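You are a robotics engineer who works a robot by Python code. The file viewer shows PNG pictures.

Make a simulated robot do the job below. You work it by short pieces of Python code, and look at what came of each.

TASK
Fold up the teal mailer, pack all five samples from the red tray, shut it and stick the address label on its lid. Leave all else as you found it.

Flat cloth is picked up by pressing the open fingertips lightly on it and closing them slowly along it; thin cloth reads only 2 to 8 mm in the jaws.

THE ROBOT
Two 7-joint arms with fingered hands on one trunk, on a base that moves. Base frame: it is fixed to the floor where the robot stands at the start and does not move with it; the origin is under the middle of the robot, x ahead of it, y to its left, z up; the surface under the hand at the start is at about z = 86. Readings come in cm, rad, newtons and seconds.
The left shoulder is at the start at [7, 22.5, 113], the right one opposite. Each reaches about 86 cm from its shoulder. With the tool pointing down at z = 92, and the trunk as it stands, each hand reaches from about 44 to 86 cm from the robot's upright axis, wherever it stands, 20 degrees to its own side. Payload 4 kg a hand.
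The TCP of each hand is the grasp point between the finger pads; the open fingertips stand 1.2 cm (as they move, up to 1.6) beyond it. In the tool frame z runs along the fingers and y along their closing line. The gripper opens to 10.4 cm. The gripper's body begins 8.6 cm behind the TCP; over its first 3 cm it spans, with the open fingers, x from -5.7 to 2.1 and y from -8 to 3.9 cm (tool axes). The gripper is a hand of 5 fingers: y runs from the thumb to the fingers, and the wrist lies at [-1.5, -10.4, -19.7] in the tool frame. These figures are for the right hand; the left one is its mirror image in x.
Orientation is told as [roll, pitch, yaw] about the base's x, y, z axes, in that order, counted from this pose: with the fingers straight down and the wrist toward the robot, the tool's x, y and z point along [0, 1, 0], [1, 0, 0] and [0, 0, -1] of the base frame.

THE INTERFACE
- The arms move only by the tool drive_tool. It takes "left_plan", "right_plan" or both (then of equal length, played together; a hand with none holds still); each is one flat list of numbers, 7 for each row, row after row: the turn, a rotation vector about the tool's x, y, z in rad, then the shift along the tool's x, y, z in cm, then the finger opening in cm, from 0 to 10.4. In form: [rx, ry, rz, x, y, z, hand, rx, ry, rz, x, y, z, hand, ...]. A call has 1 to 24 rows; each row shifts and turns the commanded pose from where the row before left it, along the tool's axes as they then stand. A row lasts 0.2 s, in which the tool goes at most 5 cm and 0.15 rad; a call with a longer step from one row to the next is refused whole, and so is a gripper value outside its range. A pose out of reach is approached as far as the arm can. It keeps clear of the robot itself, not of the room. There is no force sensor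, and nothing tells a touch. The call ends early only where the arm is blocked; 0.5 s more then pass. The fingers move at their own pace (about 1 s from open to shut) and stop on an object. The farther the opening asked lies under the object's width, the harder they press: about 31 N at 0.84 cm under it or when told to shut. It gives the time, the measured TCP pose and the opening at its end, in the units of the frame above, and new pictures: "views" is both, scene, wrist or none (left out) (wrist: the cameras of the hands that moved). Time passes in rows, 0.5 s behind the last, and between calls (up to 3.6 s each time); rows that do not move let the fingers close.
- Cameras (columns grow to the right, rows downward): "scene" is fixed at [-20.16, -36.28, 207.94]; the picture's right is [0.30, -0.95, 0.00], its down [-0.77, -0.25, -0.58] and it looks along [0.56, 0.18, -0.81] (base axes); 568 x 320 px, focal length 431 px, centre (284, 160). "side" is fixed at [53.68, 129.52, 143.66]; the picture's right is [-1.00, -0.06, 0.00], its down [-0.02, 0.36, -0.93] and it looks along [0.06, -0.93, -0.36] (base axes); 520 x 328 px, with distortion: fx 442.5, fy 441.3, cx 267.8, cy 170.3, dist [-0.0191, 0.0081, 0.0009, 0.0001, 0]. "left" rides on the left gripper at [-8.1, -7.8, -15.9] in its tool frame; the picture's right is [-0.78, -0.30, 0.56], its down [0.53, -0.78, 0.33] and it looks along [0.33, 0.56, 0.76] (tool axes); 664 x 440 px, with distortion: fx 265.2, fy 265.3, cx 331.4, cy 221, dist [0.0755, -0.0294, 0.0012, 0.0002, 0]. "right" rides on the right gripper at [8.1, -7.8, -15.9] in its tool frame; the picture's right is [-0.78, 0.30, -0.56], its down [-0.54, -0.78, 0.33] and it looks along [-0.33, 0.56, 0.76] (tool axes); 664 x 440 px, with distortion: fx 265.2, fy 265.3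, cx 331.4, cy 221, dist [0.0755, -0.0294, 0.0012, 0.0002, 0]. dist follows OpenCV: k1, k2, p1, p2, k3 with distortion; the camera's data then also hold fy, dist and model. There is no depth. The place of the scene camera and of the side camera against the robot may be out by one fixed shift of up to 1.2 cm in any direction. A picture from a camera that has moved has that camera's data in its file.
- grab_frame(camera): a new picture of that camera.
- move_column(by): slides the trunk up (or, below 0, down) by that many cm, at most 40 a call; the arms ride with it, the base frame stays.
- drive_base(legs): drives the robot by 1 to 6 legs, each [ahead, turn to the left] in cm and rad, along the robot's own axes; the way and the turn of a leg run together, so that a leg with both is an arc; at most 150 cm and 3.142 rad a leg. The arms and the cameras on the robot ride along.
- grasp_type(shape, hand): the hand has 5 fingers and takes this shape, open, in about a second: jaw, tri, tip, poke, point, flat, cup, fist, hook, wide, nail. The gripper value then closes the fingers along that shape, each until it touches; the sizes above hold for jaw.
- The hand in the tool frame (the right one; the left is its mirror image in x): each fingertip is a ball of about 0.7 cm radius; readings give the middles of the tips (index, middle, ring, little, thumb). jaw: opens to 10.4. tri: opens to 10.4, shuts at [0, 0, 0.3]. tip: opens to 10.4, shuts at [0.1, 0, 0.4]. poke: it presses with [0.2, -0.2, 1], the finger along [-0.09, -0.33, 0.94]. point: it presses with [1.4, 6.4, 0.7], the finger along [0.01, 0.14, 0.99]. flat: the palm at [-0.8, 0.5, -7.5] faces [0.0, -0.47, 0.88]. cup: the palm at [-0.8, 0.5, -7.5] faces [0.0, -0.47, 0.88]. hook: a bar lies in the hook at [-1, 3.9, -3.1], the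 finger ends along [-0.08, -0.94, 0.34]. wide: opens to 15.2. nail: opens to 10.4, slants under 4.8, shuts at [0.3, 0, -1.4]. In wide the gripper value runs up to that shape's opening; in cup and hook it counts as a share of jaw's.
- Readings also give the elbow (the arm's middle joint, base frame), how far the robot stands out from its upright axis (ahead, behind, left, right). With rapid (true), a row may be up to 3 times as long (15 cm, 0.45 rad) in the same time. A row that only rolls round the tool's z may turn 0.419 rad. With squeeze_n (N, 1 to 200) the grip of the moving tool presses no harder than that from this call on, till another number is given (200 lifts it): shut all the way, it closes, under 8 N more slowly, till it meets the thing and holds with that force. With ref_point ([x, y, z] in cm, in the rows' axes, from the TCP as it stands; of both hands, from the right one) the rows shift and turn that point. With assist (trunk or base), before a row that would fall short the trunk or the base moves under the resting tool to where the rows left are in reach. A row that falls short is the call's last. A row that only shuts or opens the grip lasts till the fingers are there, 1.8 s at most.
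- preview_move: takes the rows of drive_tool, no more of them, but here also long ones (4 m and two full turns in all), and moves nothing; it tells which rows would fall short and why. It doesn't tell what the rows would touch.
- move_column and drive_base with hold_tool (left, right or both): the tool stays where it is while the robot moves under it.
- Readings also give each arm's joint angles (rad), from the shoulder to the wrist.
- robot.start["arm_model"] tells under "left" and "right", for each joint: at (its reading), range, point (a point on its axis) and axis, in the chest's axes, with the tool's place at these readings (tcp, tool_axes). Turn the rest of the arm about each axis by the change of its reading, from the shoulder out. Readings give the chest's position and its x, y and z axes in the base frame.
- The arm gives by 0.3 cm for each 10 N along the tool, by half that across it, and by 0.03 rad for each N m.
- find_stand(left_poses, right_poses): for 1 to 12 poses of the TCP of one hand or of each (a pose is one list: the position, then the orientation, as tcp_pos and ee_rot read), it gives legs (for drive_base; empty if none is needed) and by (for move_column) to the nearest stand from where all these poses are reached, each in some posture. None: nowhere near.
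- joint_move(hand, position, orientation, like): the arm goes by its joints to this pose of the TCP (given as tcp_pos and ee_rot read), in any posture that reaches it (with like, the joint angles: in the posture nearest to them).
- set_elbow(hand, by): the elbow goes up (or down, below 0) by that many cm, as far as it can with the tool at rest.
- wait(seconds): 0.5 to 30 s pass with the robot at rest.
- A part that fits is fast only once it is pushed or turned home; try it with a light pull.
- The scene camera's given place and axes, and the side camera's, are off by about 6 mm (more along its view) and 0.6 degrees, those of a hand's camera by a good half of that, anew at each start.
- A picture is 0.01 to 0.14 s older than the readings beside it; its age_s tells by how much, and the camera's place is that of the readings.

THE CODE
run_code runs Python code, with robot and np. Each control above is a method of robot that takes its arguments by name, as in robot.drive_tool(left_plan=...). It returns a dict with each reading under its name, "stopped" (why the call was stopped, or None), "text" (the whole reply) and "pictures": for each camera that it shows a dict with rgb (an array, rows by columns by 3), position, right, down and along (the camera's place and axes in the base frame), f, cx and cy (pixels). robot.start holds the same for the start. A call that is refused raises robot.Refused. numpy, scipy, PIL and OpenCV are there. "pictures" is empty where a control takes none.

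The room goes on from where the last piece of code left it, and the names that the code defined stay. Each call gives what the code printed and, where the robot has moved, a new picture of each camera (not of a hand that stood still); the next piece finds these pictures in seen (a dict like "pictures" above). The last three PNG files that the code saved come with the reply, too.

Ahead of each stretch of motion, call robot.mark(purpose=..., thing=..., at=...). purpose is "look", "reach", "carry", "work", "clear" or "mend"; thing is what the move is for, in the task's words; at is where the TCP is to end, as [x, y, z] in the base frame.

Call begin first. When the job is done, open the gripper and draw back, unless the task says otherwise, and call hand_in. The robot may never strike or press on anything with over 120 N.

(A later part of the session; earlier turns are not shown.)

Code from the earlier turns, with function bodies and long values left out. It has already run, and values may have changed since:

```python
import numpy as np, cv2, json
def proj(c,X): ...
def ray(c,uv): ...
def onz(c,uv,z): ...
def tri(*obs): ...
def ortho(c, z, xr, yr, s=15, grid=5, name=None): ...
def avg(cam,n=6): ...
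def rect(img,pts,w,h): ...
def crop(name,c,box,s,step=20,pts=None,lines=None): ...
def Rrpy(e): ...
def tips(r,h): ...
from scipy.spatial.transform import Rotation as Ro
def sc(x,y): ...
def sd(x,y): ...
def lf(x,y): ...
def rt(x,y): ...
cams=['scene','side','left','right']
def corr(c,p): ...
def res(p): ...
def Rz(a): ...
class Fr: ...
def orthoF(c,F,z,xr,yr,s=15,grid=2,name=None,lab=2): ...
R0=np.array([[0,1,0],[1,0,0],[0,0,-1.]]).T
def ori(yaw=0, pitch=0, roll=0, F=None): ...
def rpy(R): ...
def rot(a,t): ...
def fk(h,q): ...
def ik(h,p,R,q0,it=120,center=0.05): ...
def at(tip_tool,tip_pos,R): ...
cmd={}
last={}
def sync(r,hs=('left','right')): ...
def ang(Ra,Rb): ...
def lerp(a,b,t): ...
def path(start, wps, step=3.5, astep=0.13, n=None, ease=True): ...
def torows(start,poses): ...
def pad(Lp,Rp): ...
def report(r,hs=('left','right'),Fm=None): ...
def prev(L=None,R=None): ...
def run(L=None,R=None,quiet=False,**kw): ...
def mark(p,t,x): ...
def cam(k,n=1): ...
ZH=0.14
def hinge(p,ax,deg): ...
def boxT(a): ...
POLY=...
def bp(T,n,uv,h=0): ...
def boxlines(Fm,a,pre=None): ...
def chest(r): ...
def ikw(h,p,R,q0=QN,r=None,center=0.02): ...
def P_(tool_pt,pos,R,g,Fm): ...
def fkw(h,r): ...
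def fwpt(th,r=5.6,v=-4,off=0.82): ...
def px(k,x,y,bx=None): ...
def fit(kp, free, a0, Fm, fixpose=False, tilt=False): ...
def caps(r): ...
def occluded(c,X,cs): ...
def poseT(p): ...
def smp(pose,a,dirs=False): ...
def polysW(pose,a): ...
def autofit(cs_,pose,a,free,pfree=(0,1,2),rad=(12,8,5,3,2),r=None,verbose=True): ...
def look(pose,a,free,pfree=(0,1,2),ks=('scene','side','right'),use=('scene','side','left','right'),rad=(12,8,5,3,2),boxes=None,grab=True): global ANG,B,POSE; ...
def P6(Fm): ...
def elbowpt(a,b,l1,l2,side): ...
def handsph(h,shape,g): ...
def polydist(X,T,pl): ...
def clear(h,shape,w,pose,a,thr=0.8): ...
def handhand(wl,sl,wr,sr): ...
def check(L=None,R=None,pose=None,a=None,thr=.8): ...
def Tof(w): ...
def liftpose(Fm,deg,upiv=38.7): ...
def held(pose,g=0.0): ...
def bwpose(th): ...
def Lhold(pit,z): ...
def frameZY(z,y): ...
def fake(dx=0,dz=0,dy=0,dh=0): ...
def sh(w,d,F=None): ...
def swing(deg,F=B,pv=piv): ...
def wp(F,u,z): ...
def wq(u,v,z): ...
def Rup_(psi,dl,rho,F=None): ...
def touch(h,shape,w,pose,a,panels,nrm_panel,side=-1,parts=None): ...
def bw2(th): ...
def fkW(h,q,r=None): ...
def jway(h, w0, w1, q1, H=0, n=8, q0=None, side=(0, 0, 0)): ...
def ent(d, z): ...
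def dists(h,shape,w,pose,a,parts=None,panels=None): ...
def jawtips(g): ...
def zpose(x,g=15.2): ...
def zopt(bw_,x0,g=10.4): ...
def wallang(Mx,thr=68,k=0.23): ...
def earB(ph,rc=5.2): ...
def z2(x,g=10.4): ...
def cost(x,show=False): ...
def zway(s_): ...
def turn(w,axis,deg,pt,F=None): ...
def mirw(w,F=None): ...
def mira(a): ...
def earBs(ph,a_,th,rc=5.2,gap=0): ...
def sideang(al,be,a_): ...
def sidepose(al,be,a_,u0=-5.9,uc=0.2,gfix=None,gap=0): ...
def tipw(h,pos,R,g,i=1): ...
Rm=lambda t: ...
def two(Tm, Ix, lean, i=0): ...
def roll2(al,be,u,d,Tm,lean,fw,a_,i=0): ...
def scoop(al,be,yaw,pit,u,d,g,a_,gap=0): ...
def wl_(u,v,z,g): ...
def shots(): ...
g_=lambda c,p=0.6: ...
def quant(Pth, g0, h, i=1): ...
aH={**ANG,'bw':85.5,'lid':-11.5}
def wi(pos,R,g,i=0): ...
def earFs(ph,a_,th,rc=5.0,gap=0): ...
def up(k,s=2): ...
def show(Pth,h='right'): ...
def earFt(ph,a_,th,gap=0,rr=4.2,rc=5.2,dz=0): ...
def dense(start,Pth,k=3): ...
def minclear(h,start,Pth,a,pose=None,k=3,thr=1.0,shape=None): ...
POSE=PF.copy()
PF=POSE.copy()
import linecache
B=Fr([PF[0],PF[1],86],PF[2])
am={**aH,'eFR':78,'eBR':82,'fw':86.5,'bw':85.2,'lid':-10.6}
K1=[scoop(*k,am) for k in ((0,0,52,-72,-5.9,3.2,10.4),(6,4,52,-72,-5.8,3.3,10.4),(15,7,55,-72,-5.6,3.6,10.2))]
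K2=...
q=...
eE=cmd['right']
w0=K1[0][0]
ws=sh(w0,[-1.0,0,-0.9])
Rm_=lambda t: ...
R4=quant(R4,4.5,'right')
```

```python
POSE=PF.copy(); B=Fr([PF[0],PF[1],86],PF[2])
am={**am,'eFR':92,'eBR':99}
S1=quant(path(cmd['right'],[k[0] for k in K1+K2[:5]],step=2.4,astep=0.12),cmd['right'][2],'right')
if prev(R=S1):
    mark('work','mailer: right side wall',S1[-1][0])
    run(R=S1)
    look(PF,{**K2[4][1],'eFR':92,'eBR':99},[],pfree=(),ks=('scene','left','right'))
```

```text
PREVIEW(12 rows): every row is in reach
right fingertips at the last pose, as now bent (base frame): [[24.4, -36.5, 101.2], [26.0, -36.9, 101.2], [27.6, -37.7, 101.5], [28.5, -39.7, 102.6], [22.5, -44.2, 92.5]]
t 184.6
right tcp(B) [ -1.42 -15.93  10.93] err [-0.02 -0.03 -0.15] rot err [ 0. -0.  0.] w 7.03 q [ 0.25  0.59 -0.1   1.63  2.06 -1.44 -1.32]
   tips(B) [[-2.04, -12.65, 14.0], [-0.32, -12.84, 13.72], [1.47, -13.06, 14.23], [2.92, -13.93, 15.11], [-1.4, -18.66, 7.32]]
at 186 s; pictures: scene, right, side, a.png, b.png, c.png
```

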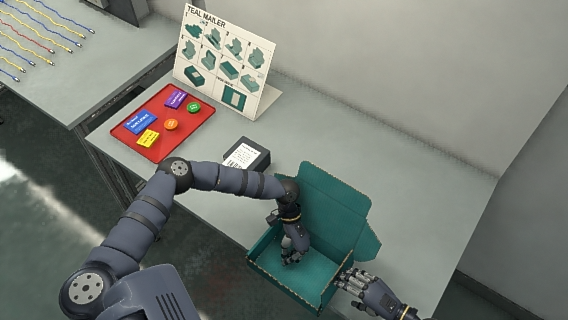

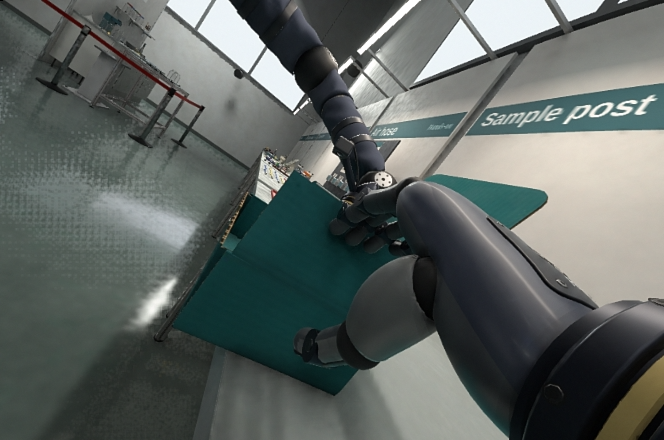

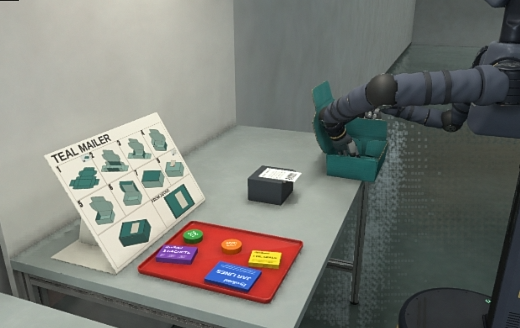

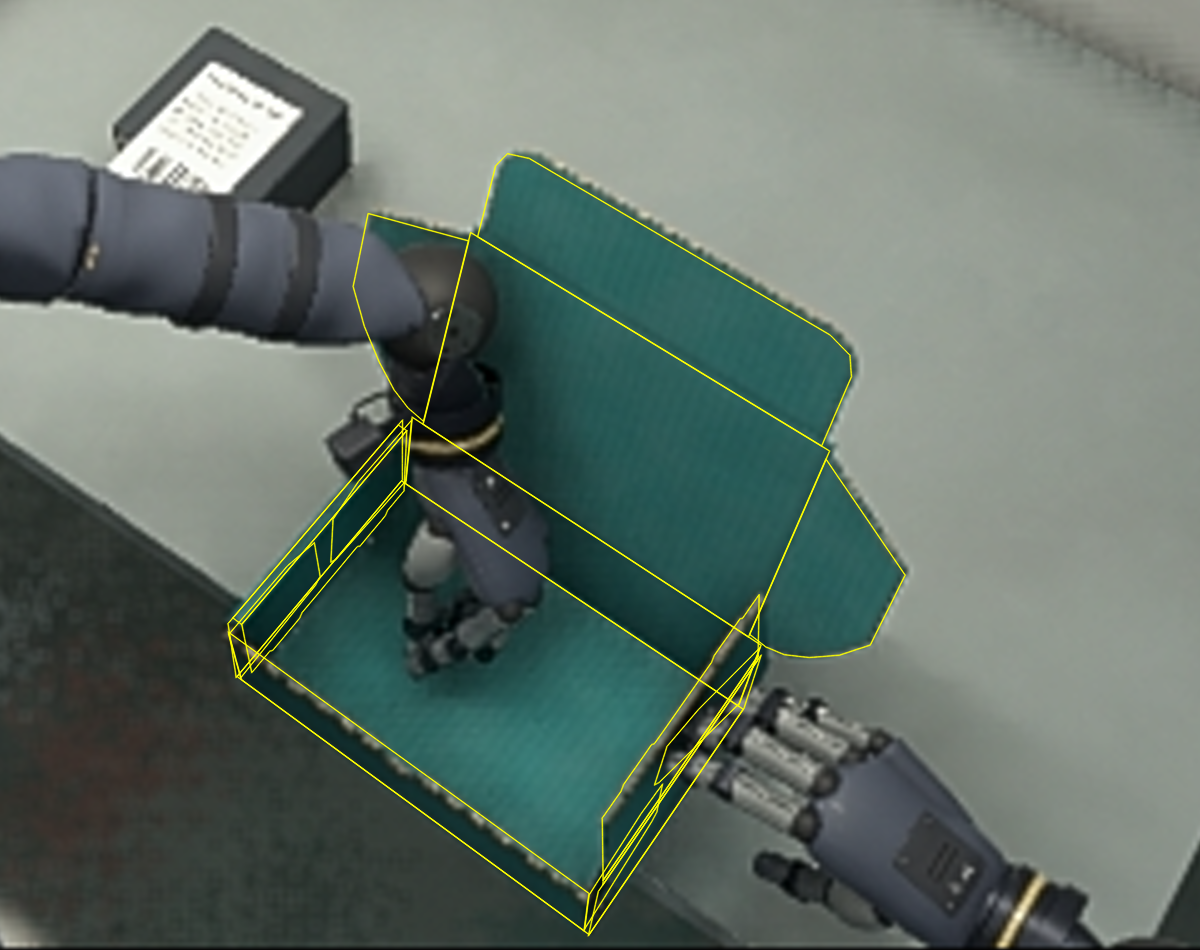

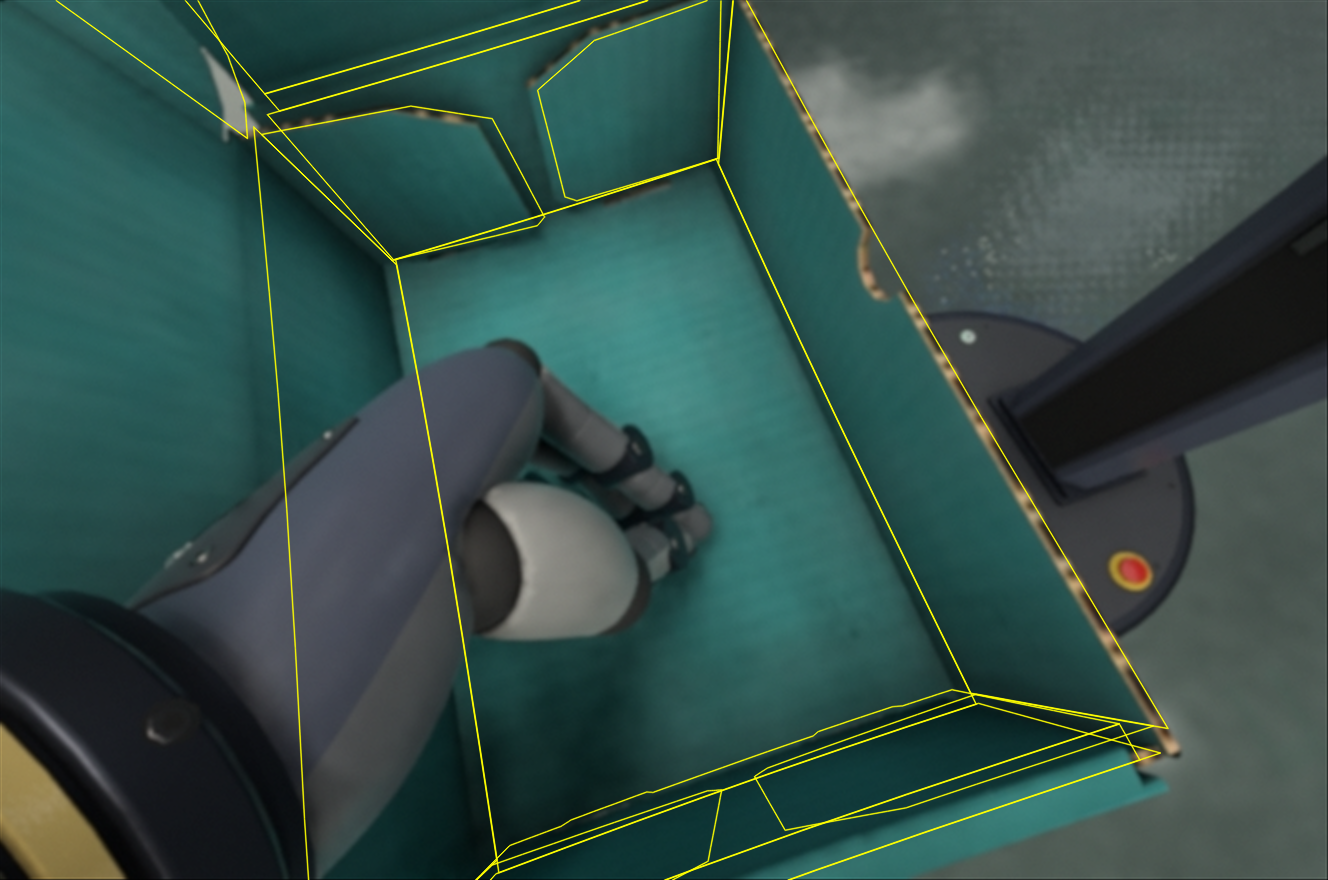

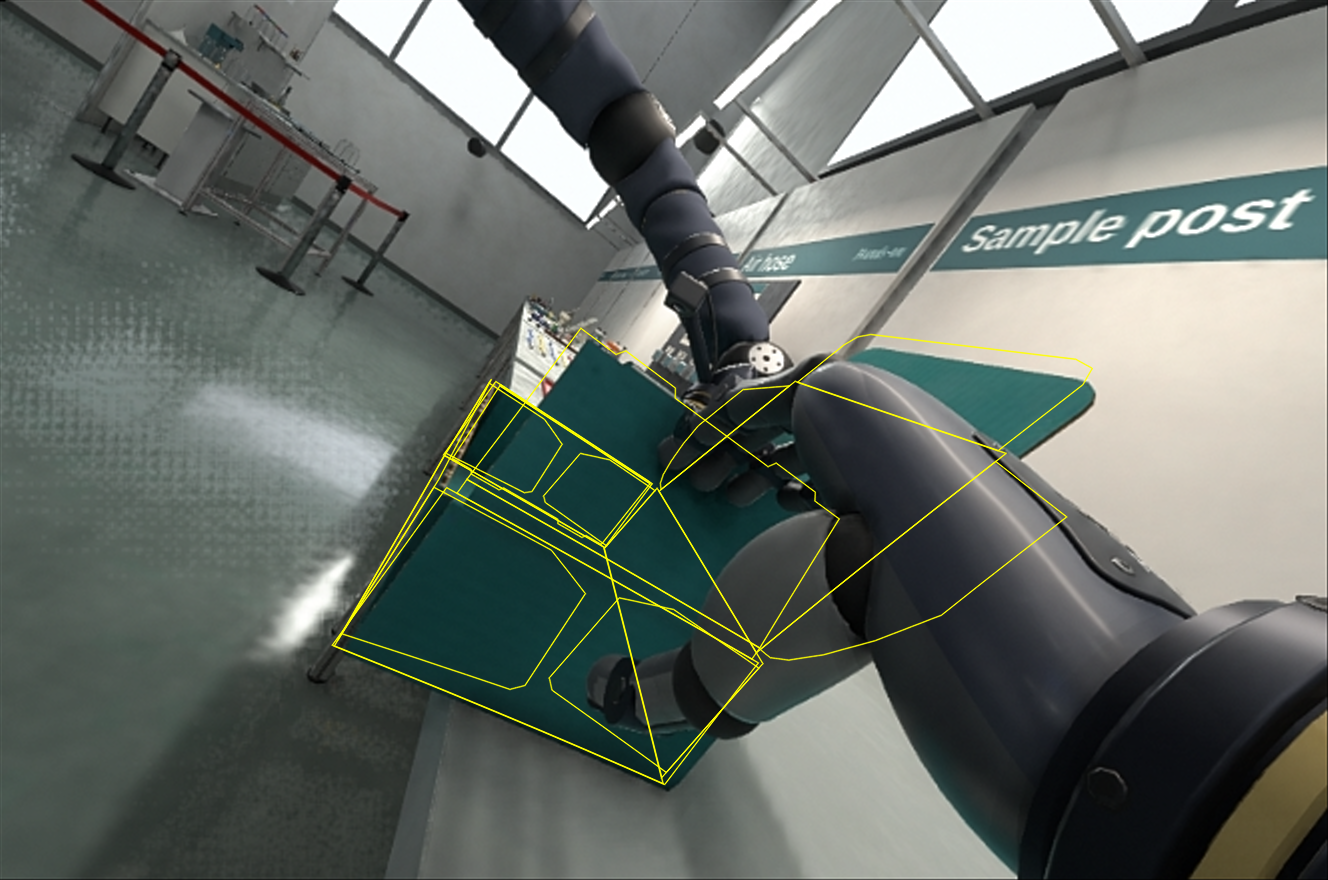

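```python
def rollk(be,pit,u,d,vth,a_):
    gs=np.arange(0.4,9,0.6)
    f=lambda g: scoop(90,be,90,pit,u,d,g,a_)
    vo=[-B.l(f(g)[0][0]+f(g)[0][1]@jawtips(g)[4])[1] for g in gs]
    return f(float(np.interp(-vth,vo,gs)))
K3=[sidepose(90,b_,am) for b_ in (25,45,65)]+[rollk(*k,am) for k in ((85,-23,.2,5.2,-13.65),(100,-19,.2,5.2,-13.65),(118,-13,.2,5.3,-13.65),(135,-8,.2,5.6,-13.65),(150,-3,.2,6.0,-13.7),(160,0,.2,6.3,-13.75))]
for w,a,b in K3:
    Tp=B.l(w[0]+jawtips(w[2])@w[1].T).round(1)
    print(a['bR']+a['iR'],'g%.1f'%w[2],B.l(w[0]),b[2:],Tp[[1,4]].tolist(),clear('right','jaw',w,PF,a,.7),handhand(cmd['left'],'jaw',w,'jaw'))
S2=quant(path(cmd['right'],[k[0] for k in K3[:6]],step=1.6,astep=0.1),cmd['right'][2],'right')
print([round(w[2],2) for w in S2])
if prev(R=S2):
    mark('work','mailer: right inner wall',S2[-1][0])
    run(R=S2)
    look(PF,K3[5][1],[],pfree=(),ks=('scene','left','right'))
```

```text
25.0 g7.0 [ -1.19 -14.22  11.26] ('mid', [-0.1, -26.5]) [[-0.1, -10.8, 13.8], [-1.2, -17.2, 8.2]] {'iR': 'mid 0.0'} palm/mid 11.4
45.0 g7.0 [ -0.96 -12.61  10.7 ] ('mid', [0.1, -26.5]) [[0.1, -9.0, 12.9], [-1.0, -15.9, 8.0]] {'iR': 'mid 0.0'} palm/mid 9.2
65.0 g6.0 [ -0.9  -11.15   9.79] ('mid', [0.2, -26.3]) [[0.2, -7.7, 11.3], [-0.9, -14.3, 7.7]] {'iR': 'mid 0.0'} palm/mid 7.5
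85.0 g5.6 [ -0.9  -10.47   8.45] ('mid', [0.2, -26.0]) [[0.2, -7.1, 9.5], [-0.9, -13.6, 6.8]] {'sR': 'th 0.1', 'bR': 'th 0.5', 'iR': 'mid 0.0'} palm/ring 6.4
100.0 g5.6 [ -0.9  -10.34   7.26] ('mid', [0.2, -26.0]) [[0.2, -6.9, 8.0], [-0.9, -13.7, 5.8]] {'sR': 'th 0.2', 'iR': 'mid 0.0'} palm/ring 6.0
118.0 g5.3 [ -0.9  -10.38   5.91] ('mid', [0.2, -26.2]) [[0.2, -7.0, 6.3], [-0.9, -13.6, 4.9]] {'sR': 'th 0.1', 'iR': 'mid 0.0'} palm/mid 5.5
135.0 g4.7 [ -0.9  -10.59   4.55] ('mid', [0.2, -26.4]) [[0.2, -7.5, 4.6], [-0.9, -13.7, 3.8]] {'sR': 'th 0.2', 'iR': 'mid 0.0'} palm/mid 4.9
150.0 g3.9 [ -0.9  -10.99   3.35] ('mid', [0.2, -26.8]) [[0.2, -8.3, 3.1], [-0.9, -13.7, 2.9]] {'sR': 'th 0.2', 'iR': 'mid 0.0'} palm/mid 5.0
160.0 g3.2 [ -0.9  -11.38   2.58] ('mid', [0.2, -27.2]) [[0.2, -9.1, 2.2], [-0.9, -13.8, 2.3]] {'sR': 'th 0.3', 'iR': 'mid -0.0'} idxP/mid 5.5
[np.float64(7.18), np.float64(7.18), np.float64(7.18), np.float64(6.18), np.float64(5.76), np.float64(5.76), np.float64(5.76), np.float64(5.3)]
PREVIEW(8 rows): every row is in reach
right fingertips at the last pose, as now bent (base frame): [[26.7, -31.2, 92.4], [28.2, -31.9, 92.4], [29.9, -32.3, 92.9], [31.2, -33.0, 94.2], [24.5, -39.5, 90.6]]
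t 189.7
right tcp(B) [ -0.92 -10.3    7.27] err [-0.02  0.08  1.36] rot err [ 0.04 -0.02 -0.  ] w 5.54 q [ 0.5   0.61 -0.48  1.82  1.51 -1.36 -0.9 ]
   tips(B) [[-1.56, -6.87, 7.81], [0.03, -7.04, 8.12], [1.82, -7.01, 8.19], [3.24, -7.19, 9.44], [-0.92, -13.58, 6.1]]
at 191 s; pictures: scene, right, side, a.png, b.png, c.png
```

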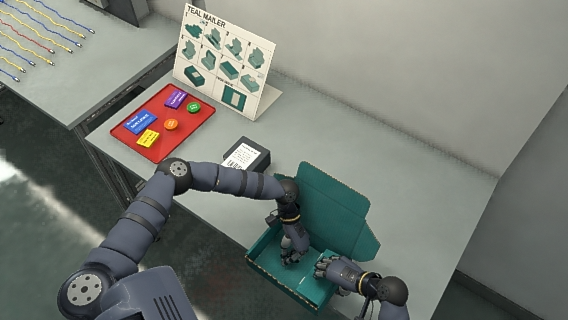

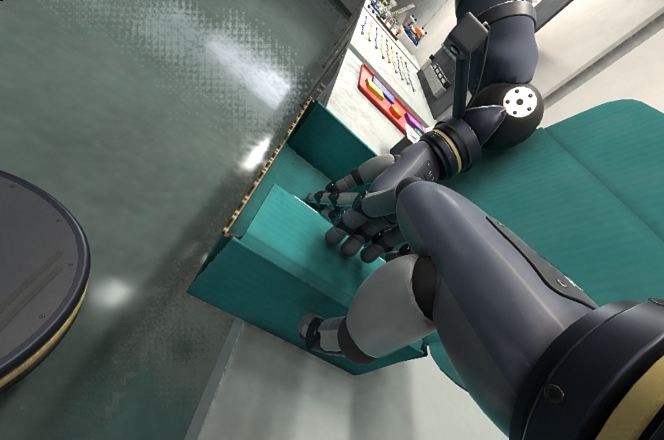

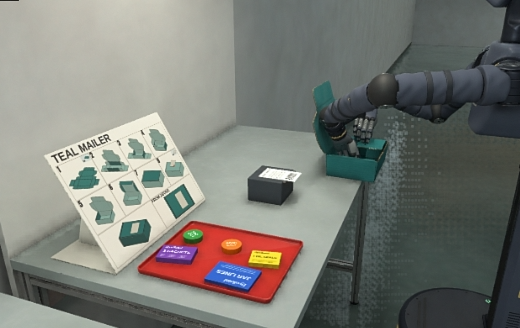

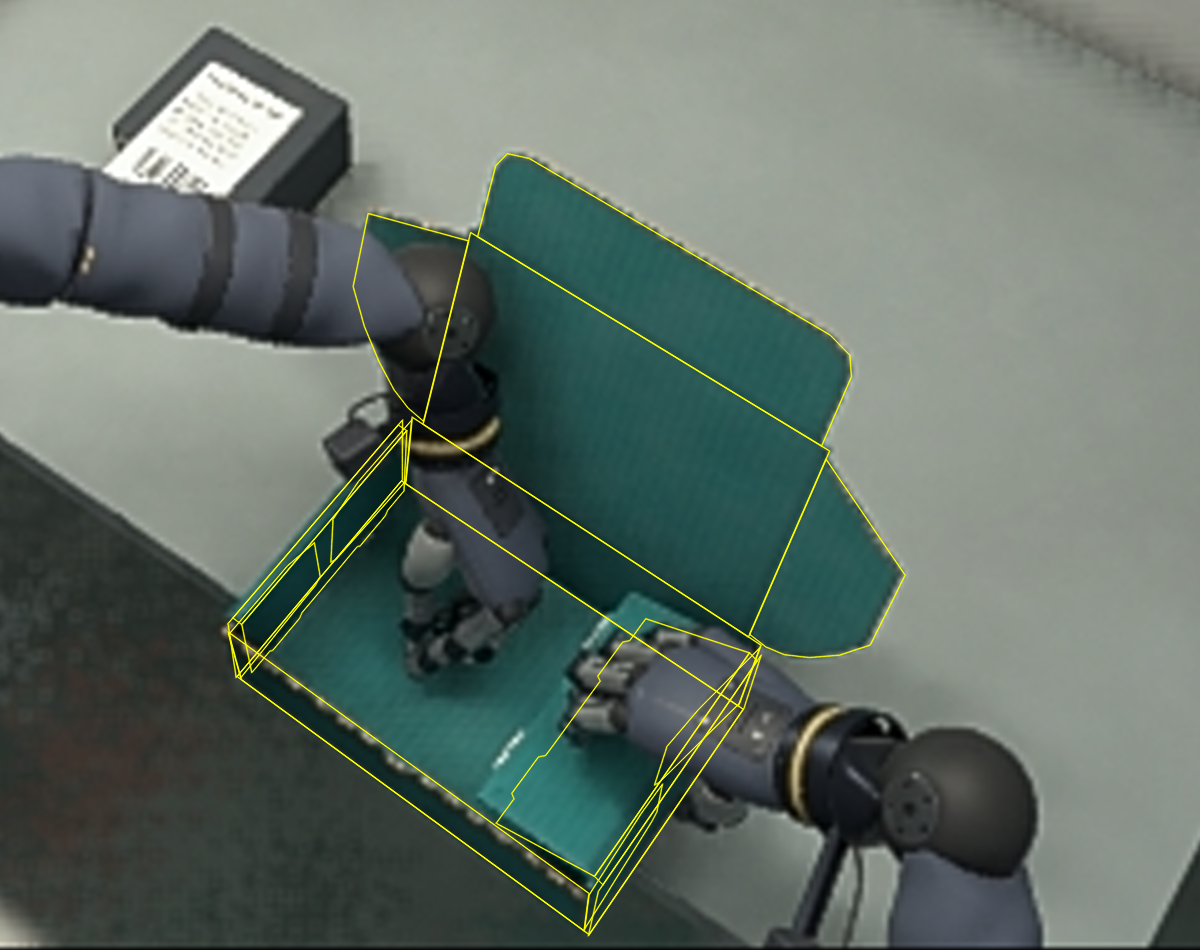

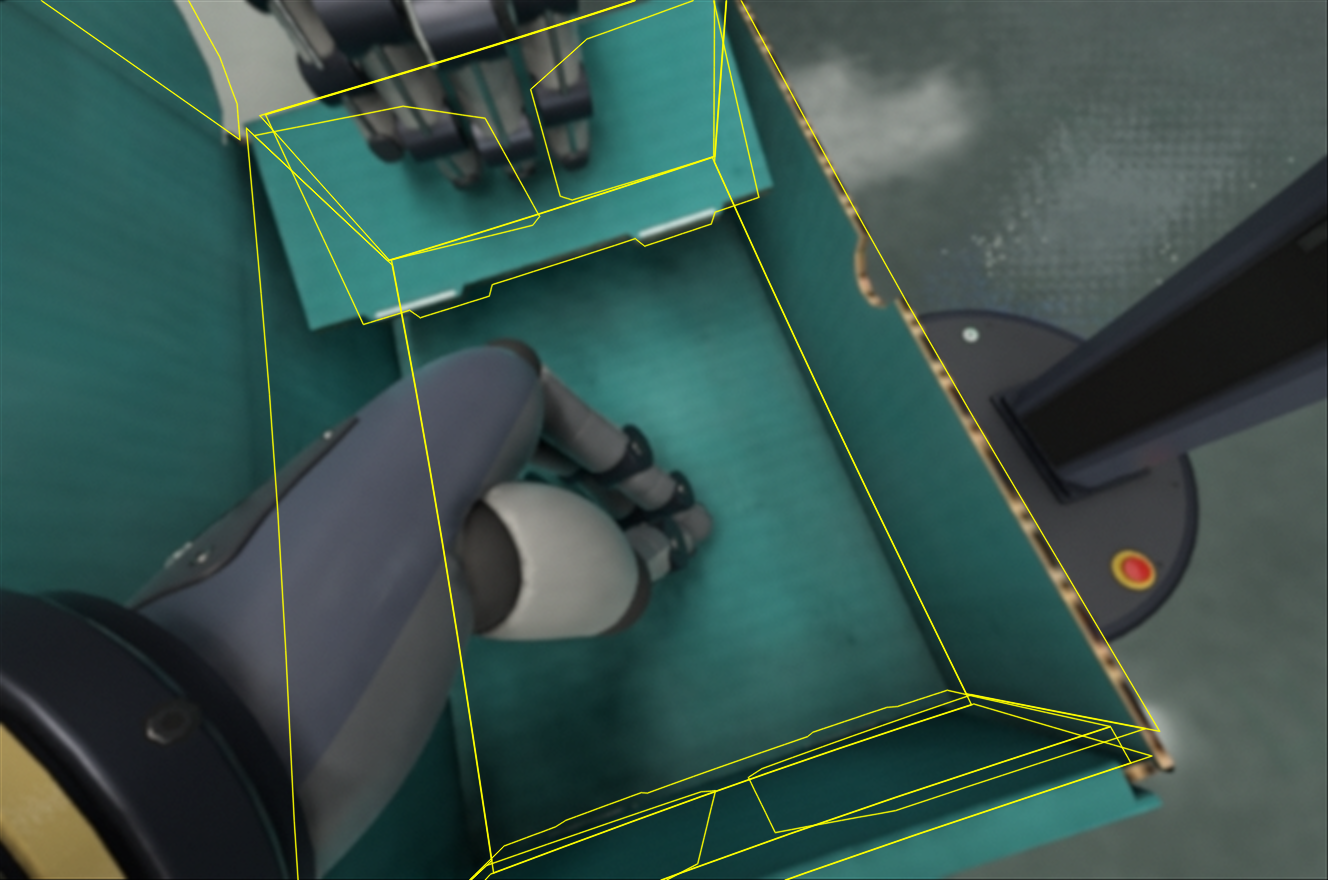

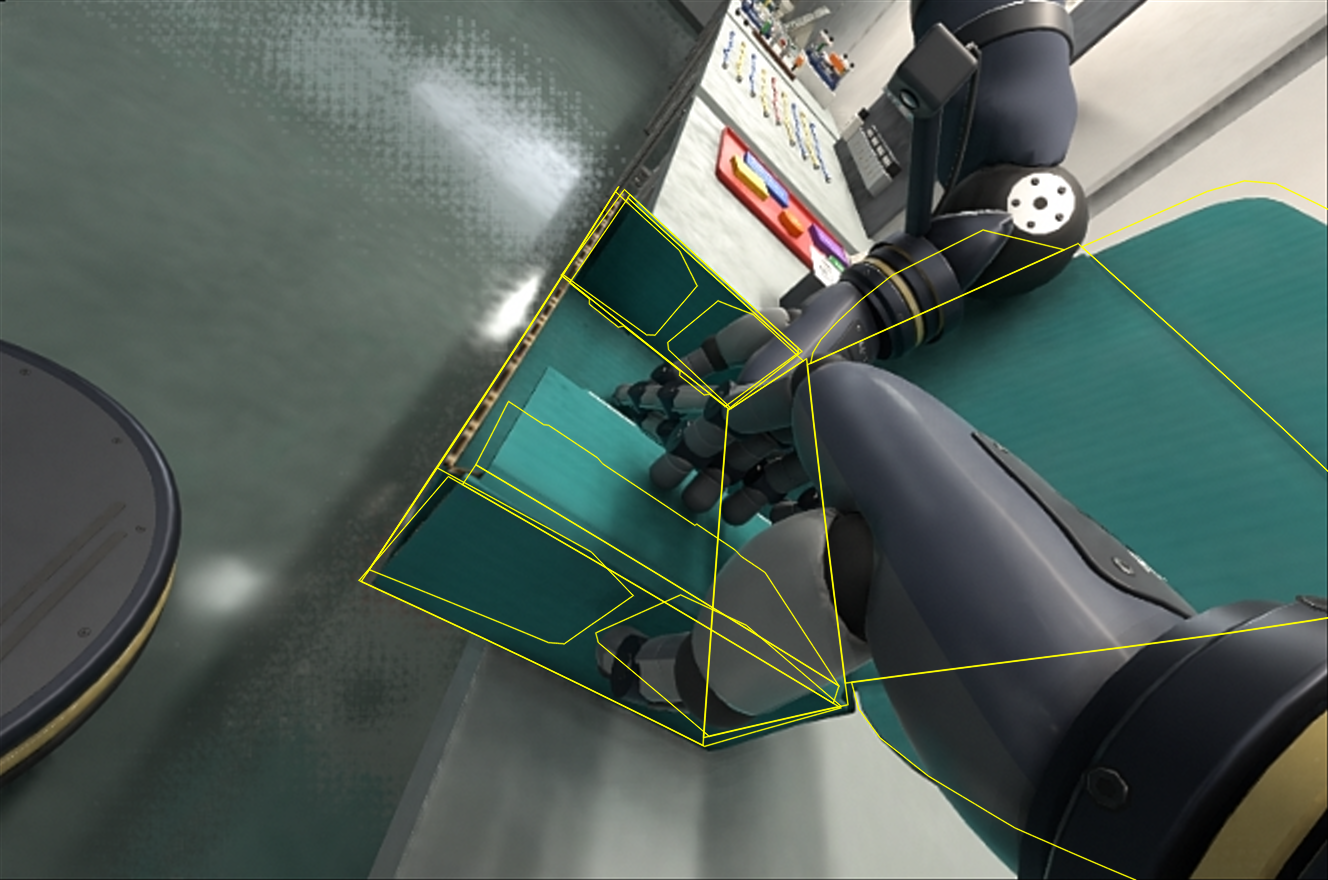

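```python
loaded={k:last[k] for k in ('scene','left','right','side')}
wr=rollk(92,-21,.2,5.2,-13.65,am)[0]; wr=(wr[0],wr[1],cmd['right'][2])
mark('mend','mailer: right inner wall',wr[0])
run(R=path(cmd['right'],[wr],n=2))
crop('a.png',g_(loaded['right']),(170,170,330,330),7,step=0)
crop('b.png',g_(loaded['left']),(90,0,420,190),3.6,step=0)
crop('c.png',g_(loaded['side']),(330,120,400,190),14,step=0)
```

```text
t 191.8
right tcp(B) [ -0.92 -10.42   7.88] err [-0.02 -0.03 -0.02] rot err [ 0. -0. -0.] w 5.23 q [ 0.44  0.61 -0.41  1.8   1.6  -1.33 -0.96]
   tips(B) [[-1.49, -7.15, 8.65], [0.32, -6.97, 8.67], [1.83, -7.24, 9.1], [3.28, -7.54, 10.29], [-0.95, -13.56, 6.37]]
at 192 s; pictures: scene, right, side, a.png, b.png, c.png
```

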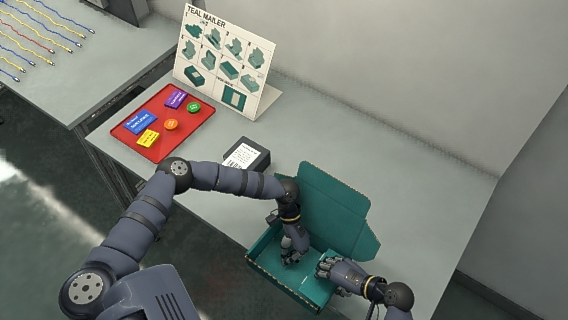

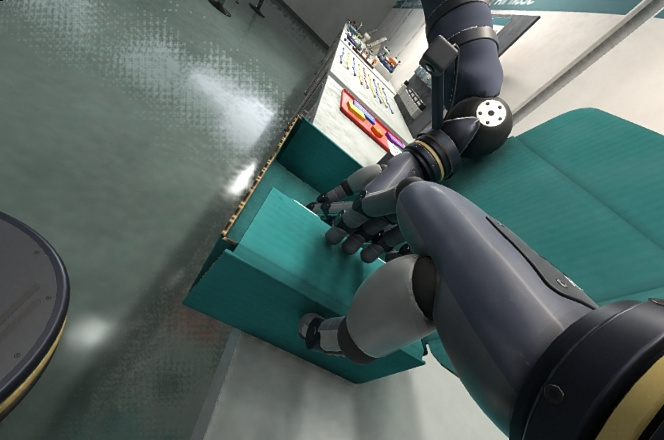

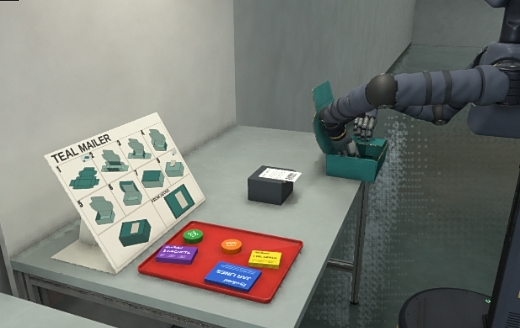

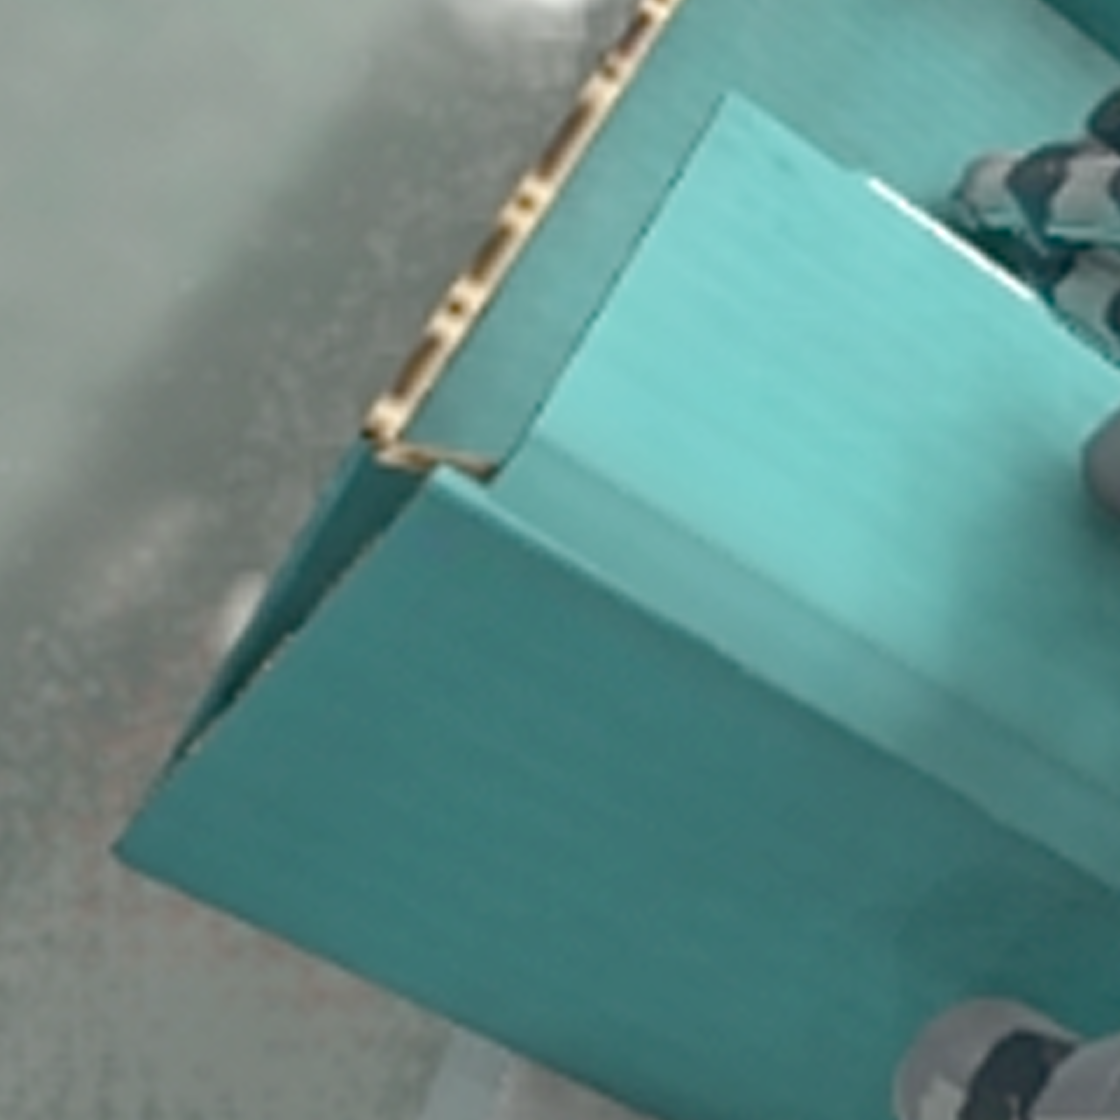

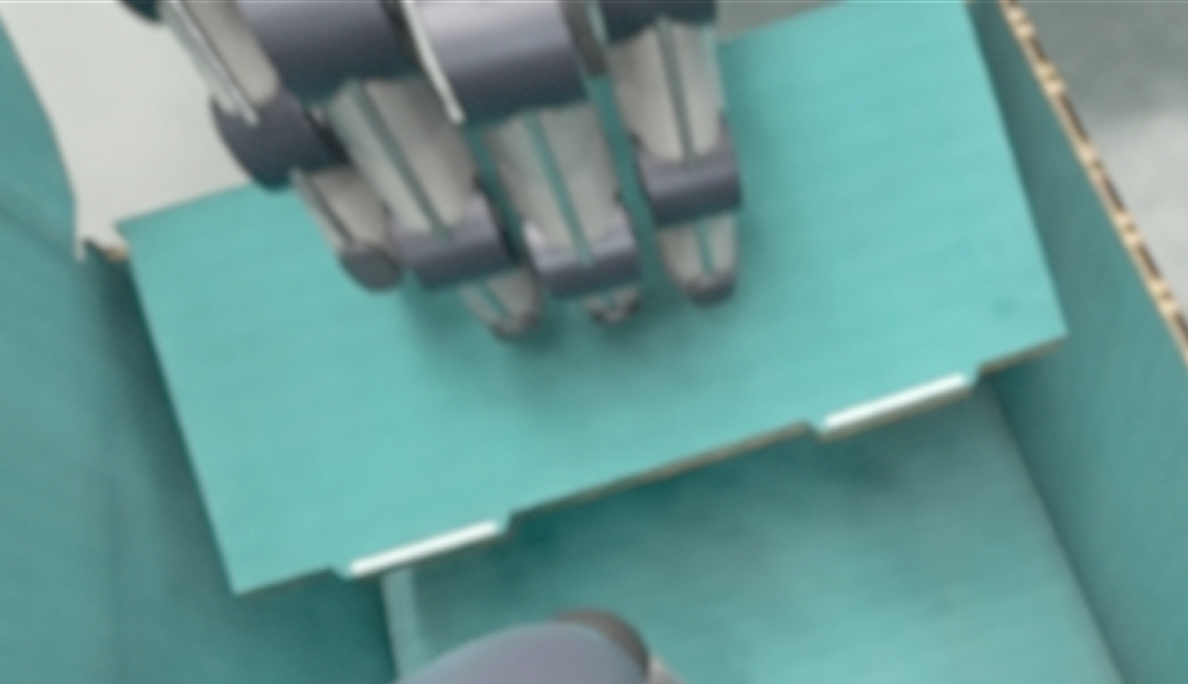

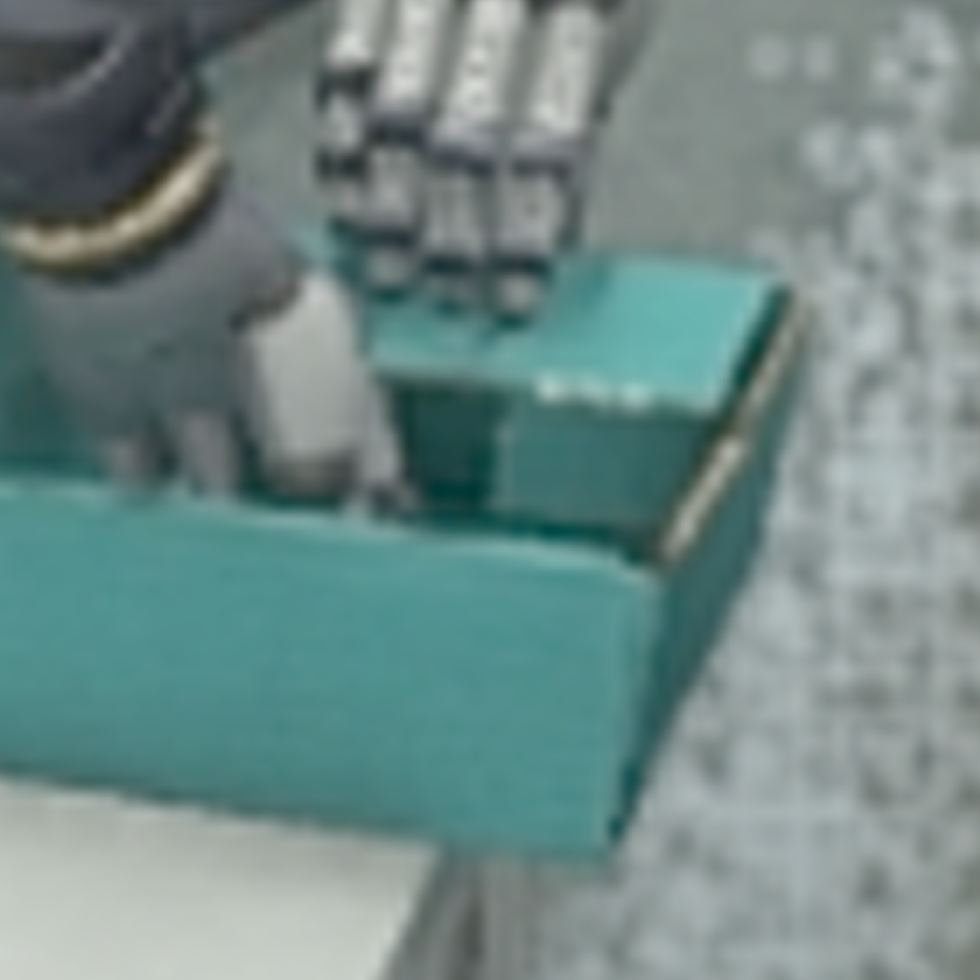

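```python
for k in cams: last[k]=cam(k,4)
a_=sideang(90,92,am)
crop('a.png',g_(last['right']),(170,170,330,330),7,step=0)
crop('b.png',g_(last['right']),(330,290,470,400),8,step=0)
crop('c.png',g_(last['side']),(330,120,400,190),14,step=0,lines=None)
print(POLY['eBR'],POLY['eFR'],POLY['sR'],POLY['iR'],POLY['bR'],ZH)
c=loaded['right']; bx=((170,170,330,330),7)
for nm,xy,z in (('ear root',(385,452),7.3),('ear on',(497,470),7.3),('fw corner',(378,420),7.7),('outer top',(438,468),7.7),('bridge in',(492,487),7.75),('outer foot',(113,852),0)):
    print(nm,B.l(onz(c,px('right',*xy,bx),86+z)))
```

```text
[(8.5, -12.3), (8.5, -19.5), (8.9, -20), (13.9, -20), (15.05, -17.6), (15.4, -12.3)] [(-8.5, -12.3), (-8.5, -19.5), (-8.9, -20), (-13.9, -20), (-15.05, -17.6), (-15.4, -12.3)] [(-8.25, -12.63), (-8.25, -20.2), (8.25, -20.2), (8.25, -12.63)] [(-7.82, -20.85), (-7.55, -28.1), (-5.85, -28.1), (-5.6, -28.45), (-3, -28.45), (-2.75, -28.1), (2.75, -28.1), (3, -28.45), (5.6, -28.45), (5.85, -28.1), (7.55, -28.1), (7.82, -20.85)] [(-7.82, -20.2), (-7.82, -20.85), (7.82, -20.85), (7.82, -20.2)] 0.14
ear root [ -8.26 -12.08   7.3 ]
ear on [ -7.42 -11.67   7.3 ]
fw corner [ -8.47 -12.15   7.7 ]
outer top [ -7.89 -12.26   7.7 ]
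bridge in [ -7.46 -12.2    7.75]
outer foot [ -7.8  -12.47   0.  ]
at 196 s; pictures: a.png, b.png, c.png
```

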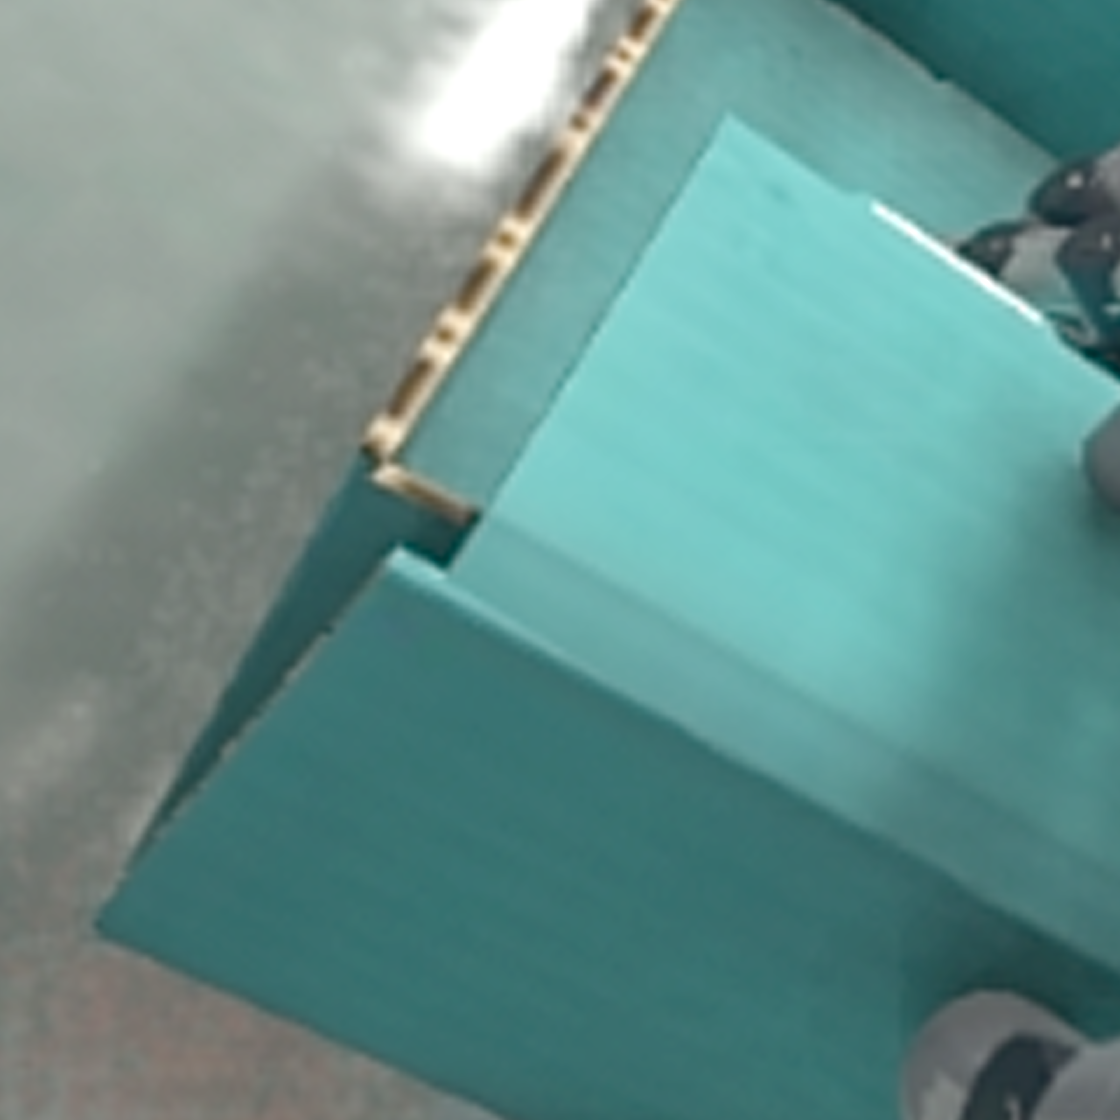

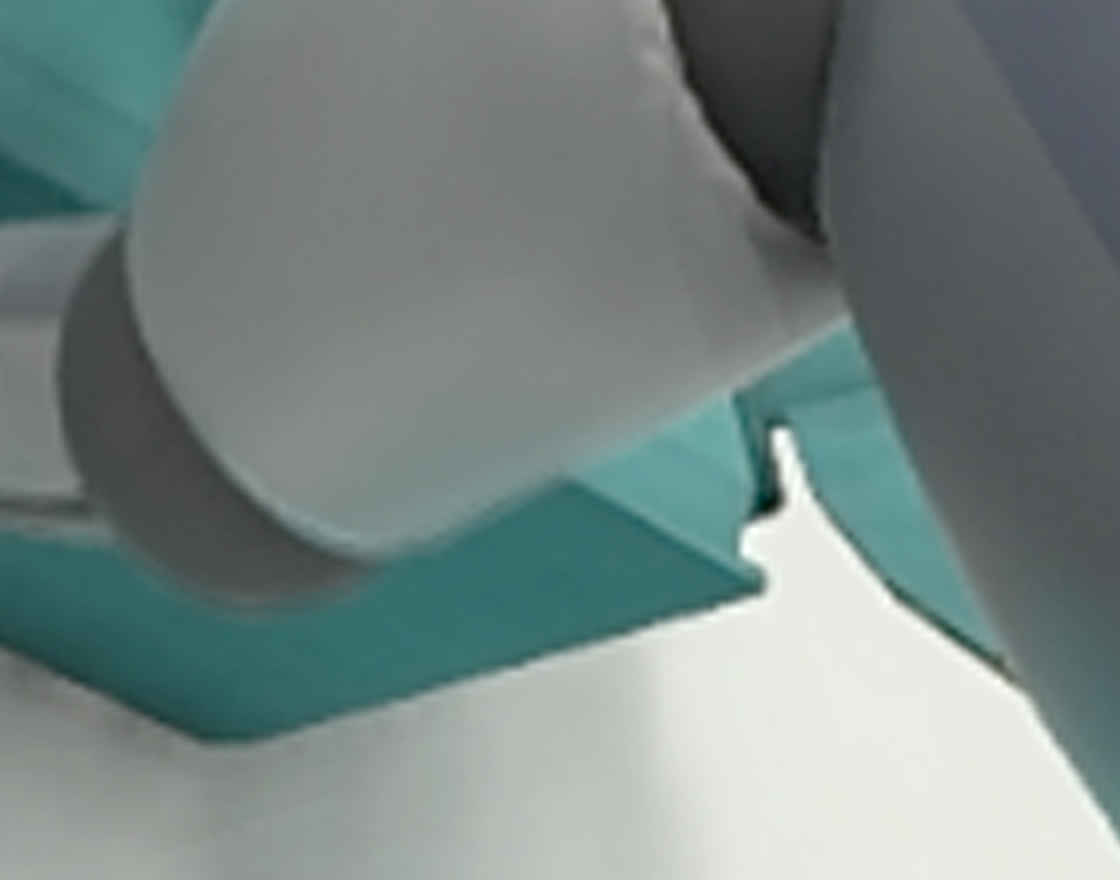

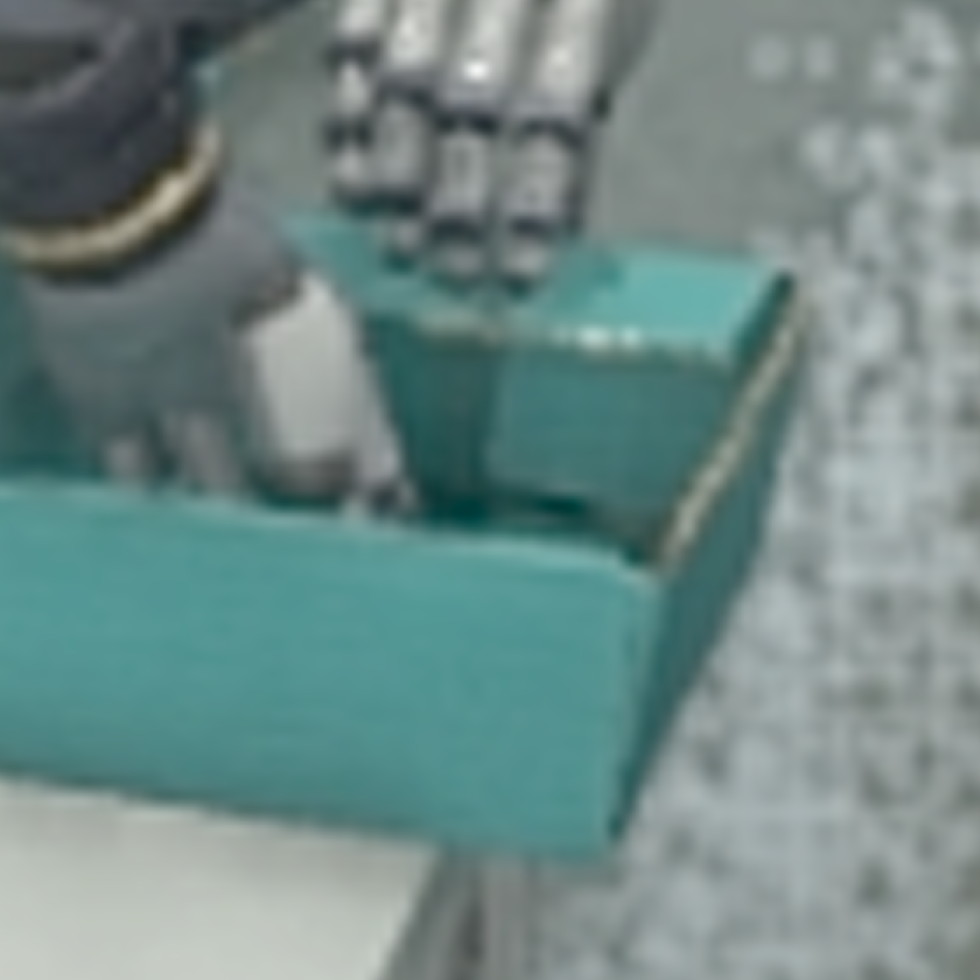

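```python
c=last['right']
for nm,xy,z in (('ear root',(382,472),7.3),('ear on',(473,515),7.3),('fw corner',(376,440),7.7),('outer top',(397,550),7.7),('bridge in',(447,572),7.75),('crease2',(480,518),8.1),('outer foot',(95,925),0),('panel corner',(728,115),8.0)):
    print(nm,B.l(onz(c,px('right',*xy,bx),86+z)))
K4=[rollk(*k,am) for k in ((92,-21,.2,5.2,-13.65),(100,-19,.2,4.95,-13.42),(110,-16,.2,4.65,-13.42),(122,-13,.2,4.35,-13.42),(136,-9,.2,4.2,-13.42))]
for w,a,b in K4:
    Tp=B.l(w[0]+jawtips(w[2])@w[1].T).round(2)
    print(a['bR']+a['iR'],'g%.2f'%w[2],B.l(w[0]),b[2:],Tp[[1,4]].tolist(),clear('right','jaw',w,PF,a,.7))
print(B.l(cmd['right'][0]),cmd['right'][2])
```

```text
ear root [ -8.07 -11.93   7.3 ]
ear on [ -7.26 -11.86   7.3 ]
fw corner [ -8.27 -12.03   7.7 ]
outer top [ -7.71 -12.93   7.7 ]
bridge in [ -7.3  -12.93   7.75]
crease2 [ -7.32 -12.6    8.1 ]
outer foot [ -7.59 -12.28   0.  ]
panel corner [-6.94 -5.56  8.  ]
92.0 g5.65 [ -0.9  -10.39   7.9 ] ('mid', [0.2, -26.0]) [[0.2, -6.94, 8.8], [-0.9, -13.65, 6.36]] {'sR': 'th 0.2', 'iR': 'mid 0.0'}
100.0 g5.13 [ -0.9  -10.35   7.38] ('mid', [0.2, -25.8]) [[0.2, -7.11, 8.08], [-0.9, -13.42, 6.04]] {'eFR': 'th 0.5', 'sR': 'th -0.1', 'iR': 'mid 0.0'}
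110.0 g4.69 [ -0.9 -10.5   6.8] ('mid', [0.2, -25.5]) [[0.2, -7.45, 7.26], [-0.9, -13.42, 5.69]] {'eFR': 'th 0.5', 'sR': 'th -0.1', 'iR': 'mid 0.0'}
122.0 g4.11 [ -0.9  -10.73   6.18] ('mid', [0.2, -25.2]) [[0.2, -7.94, 6.42], [-0.9, -13.42, 5.28]] {'eFR': 'th 0.5', 'sR': 'th -0.1', 'iR': 'mid -0.0'}
136.0 g3.45 [ -0.9  -11.     5.51] ('mid', [0.2, -25.0]) [[0.2, -8.52, 5.5], [-0.9, -13.42, 4.86]] {'eFR': 'th 0.5', 'sR': 'th -0.1', 'iR': 'mid 0.0'}
[ -0.9  -10.39   7.9 ] 5.296440050871126
at 196 s; pictures: none, as the robot has not moved
```

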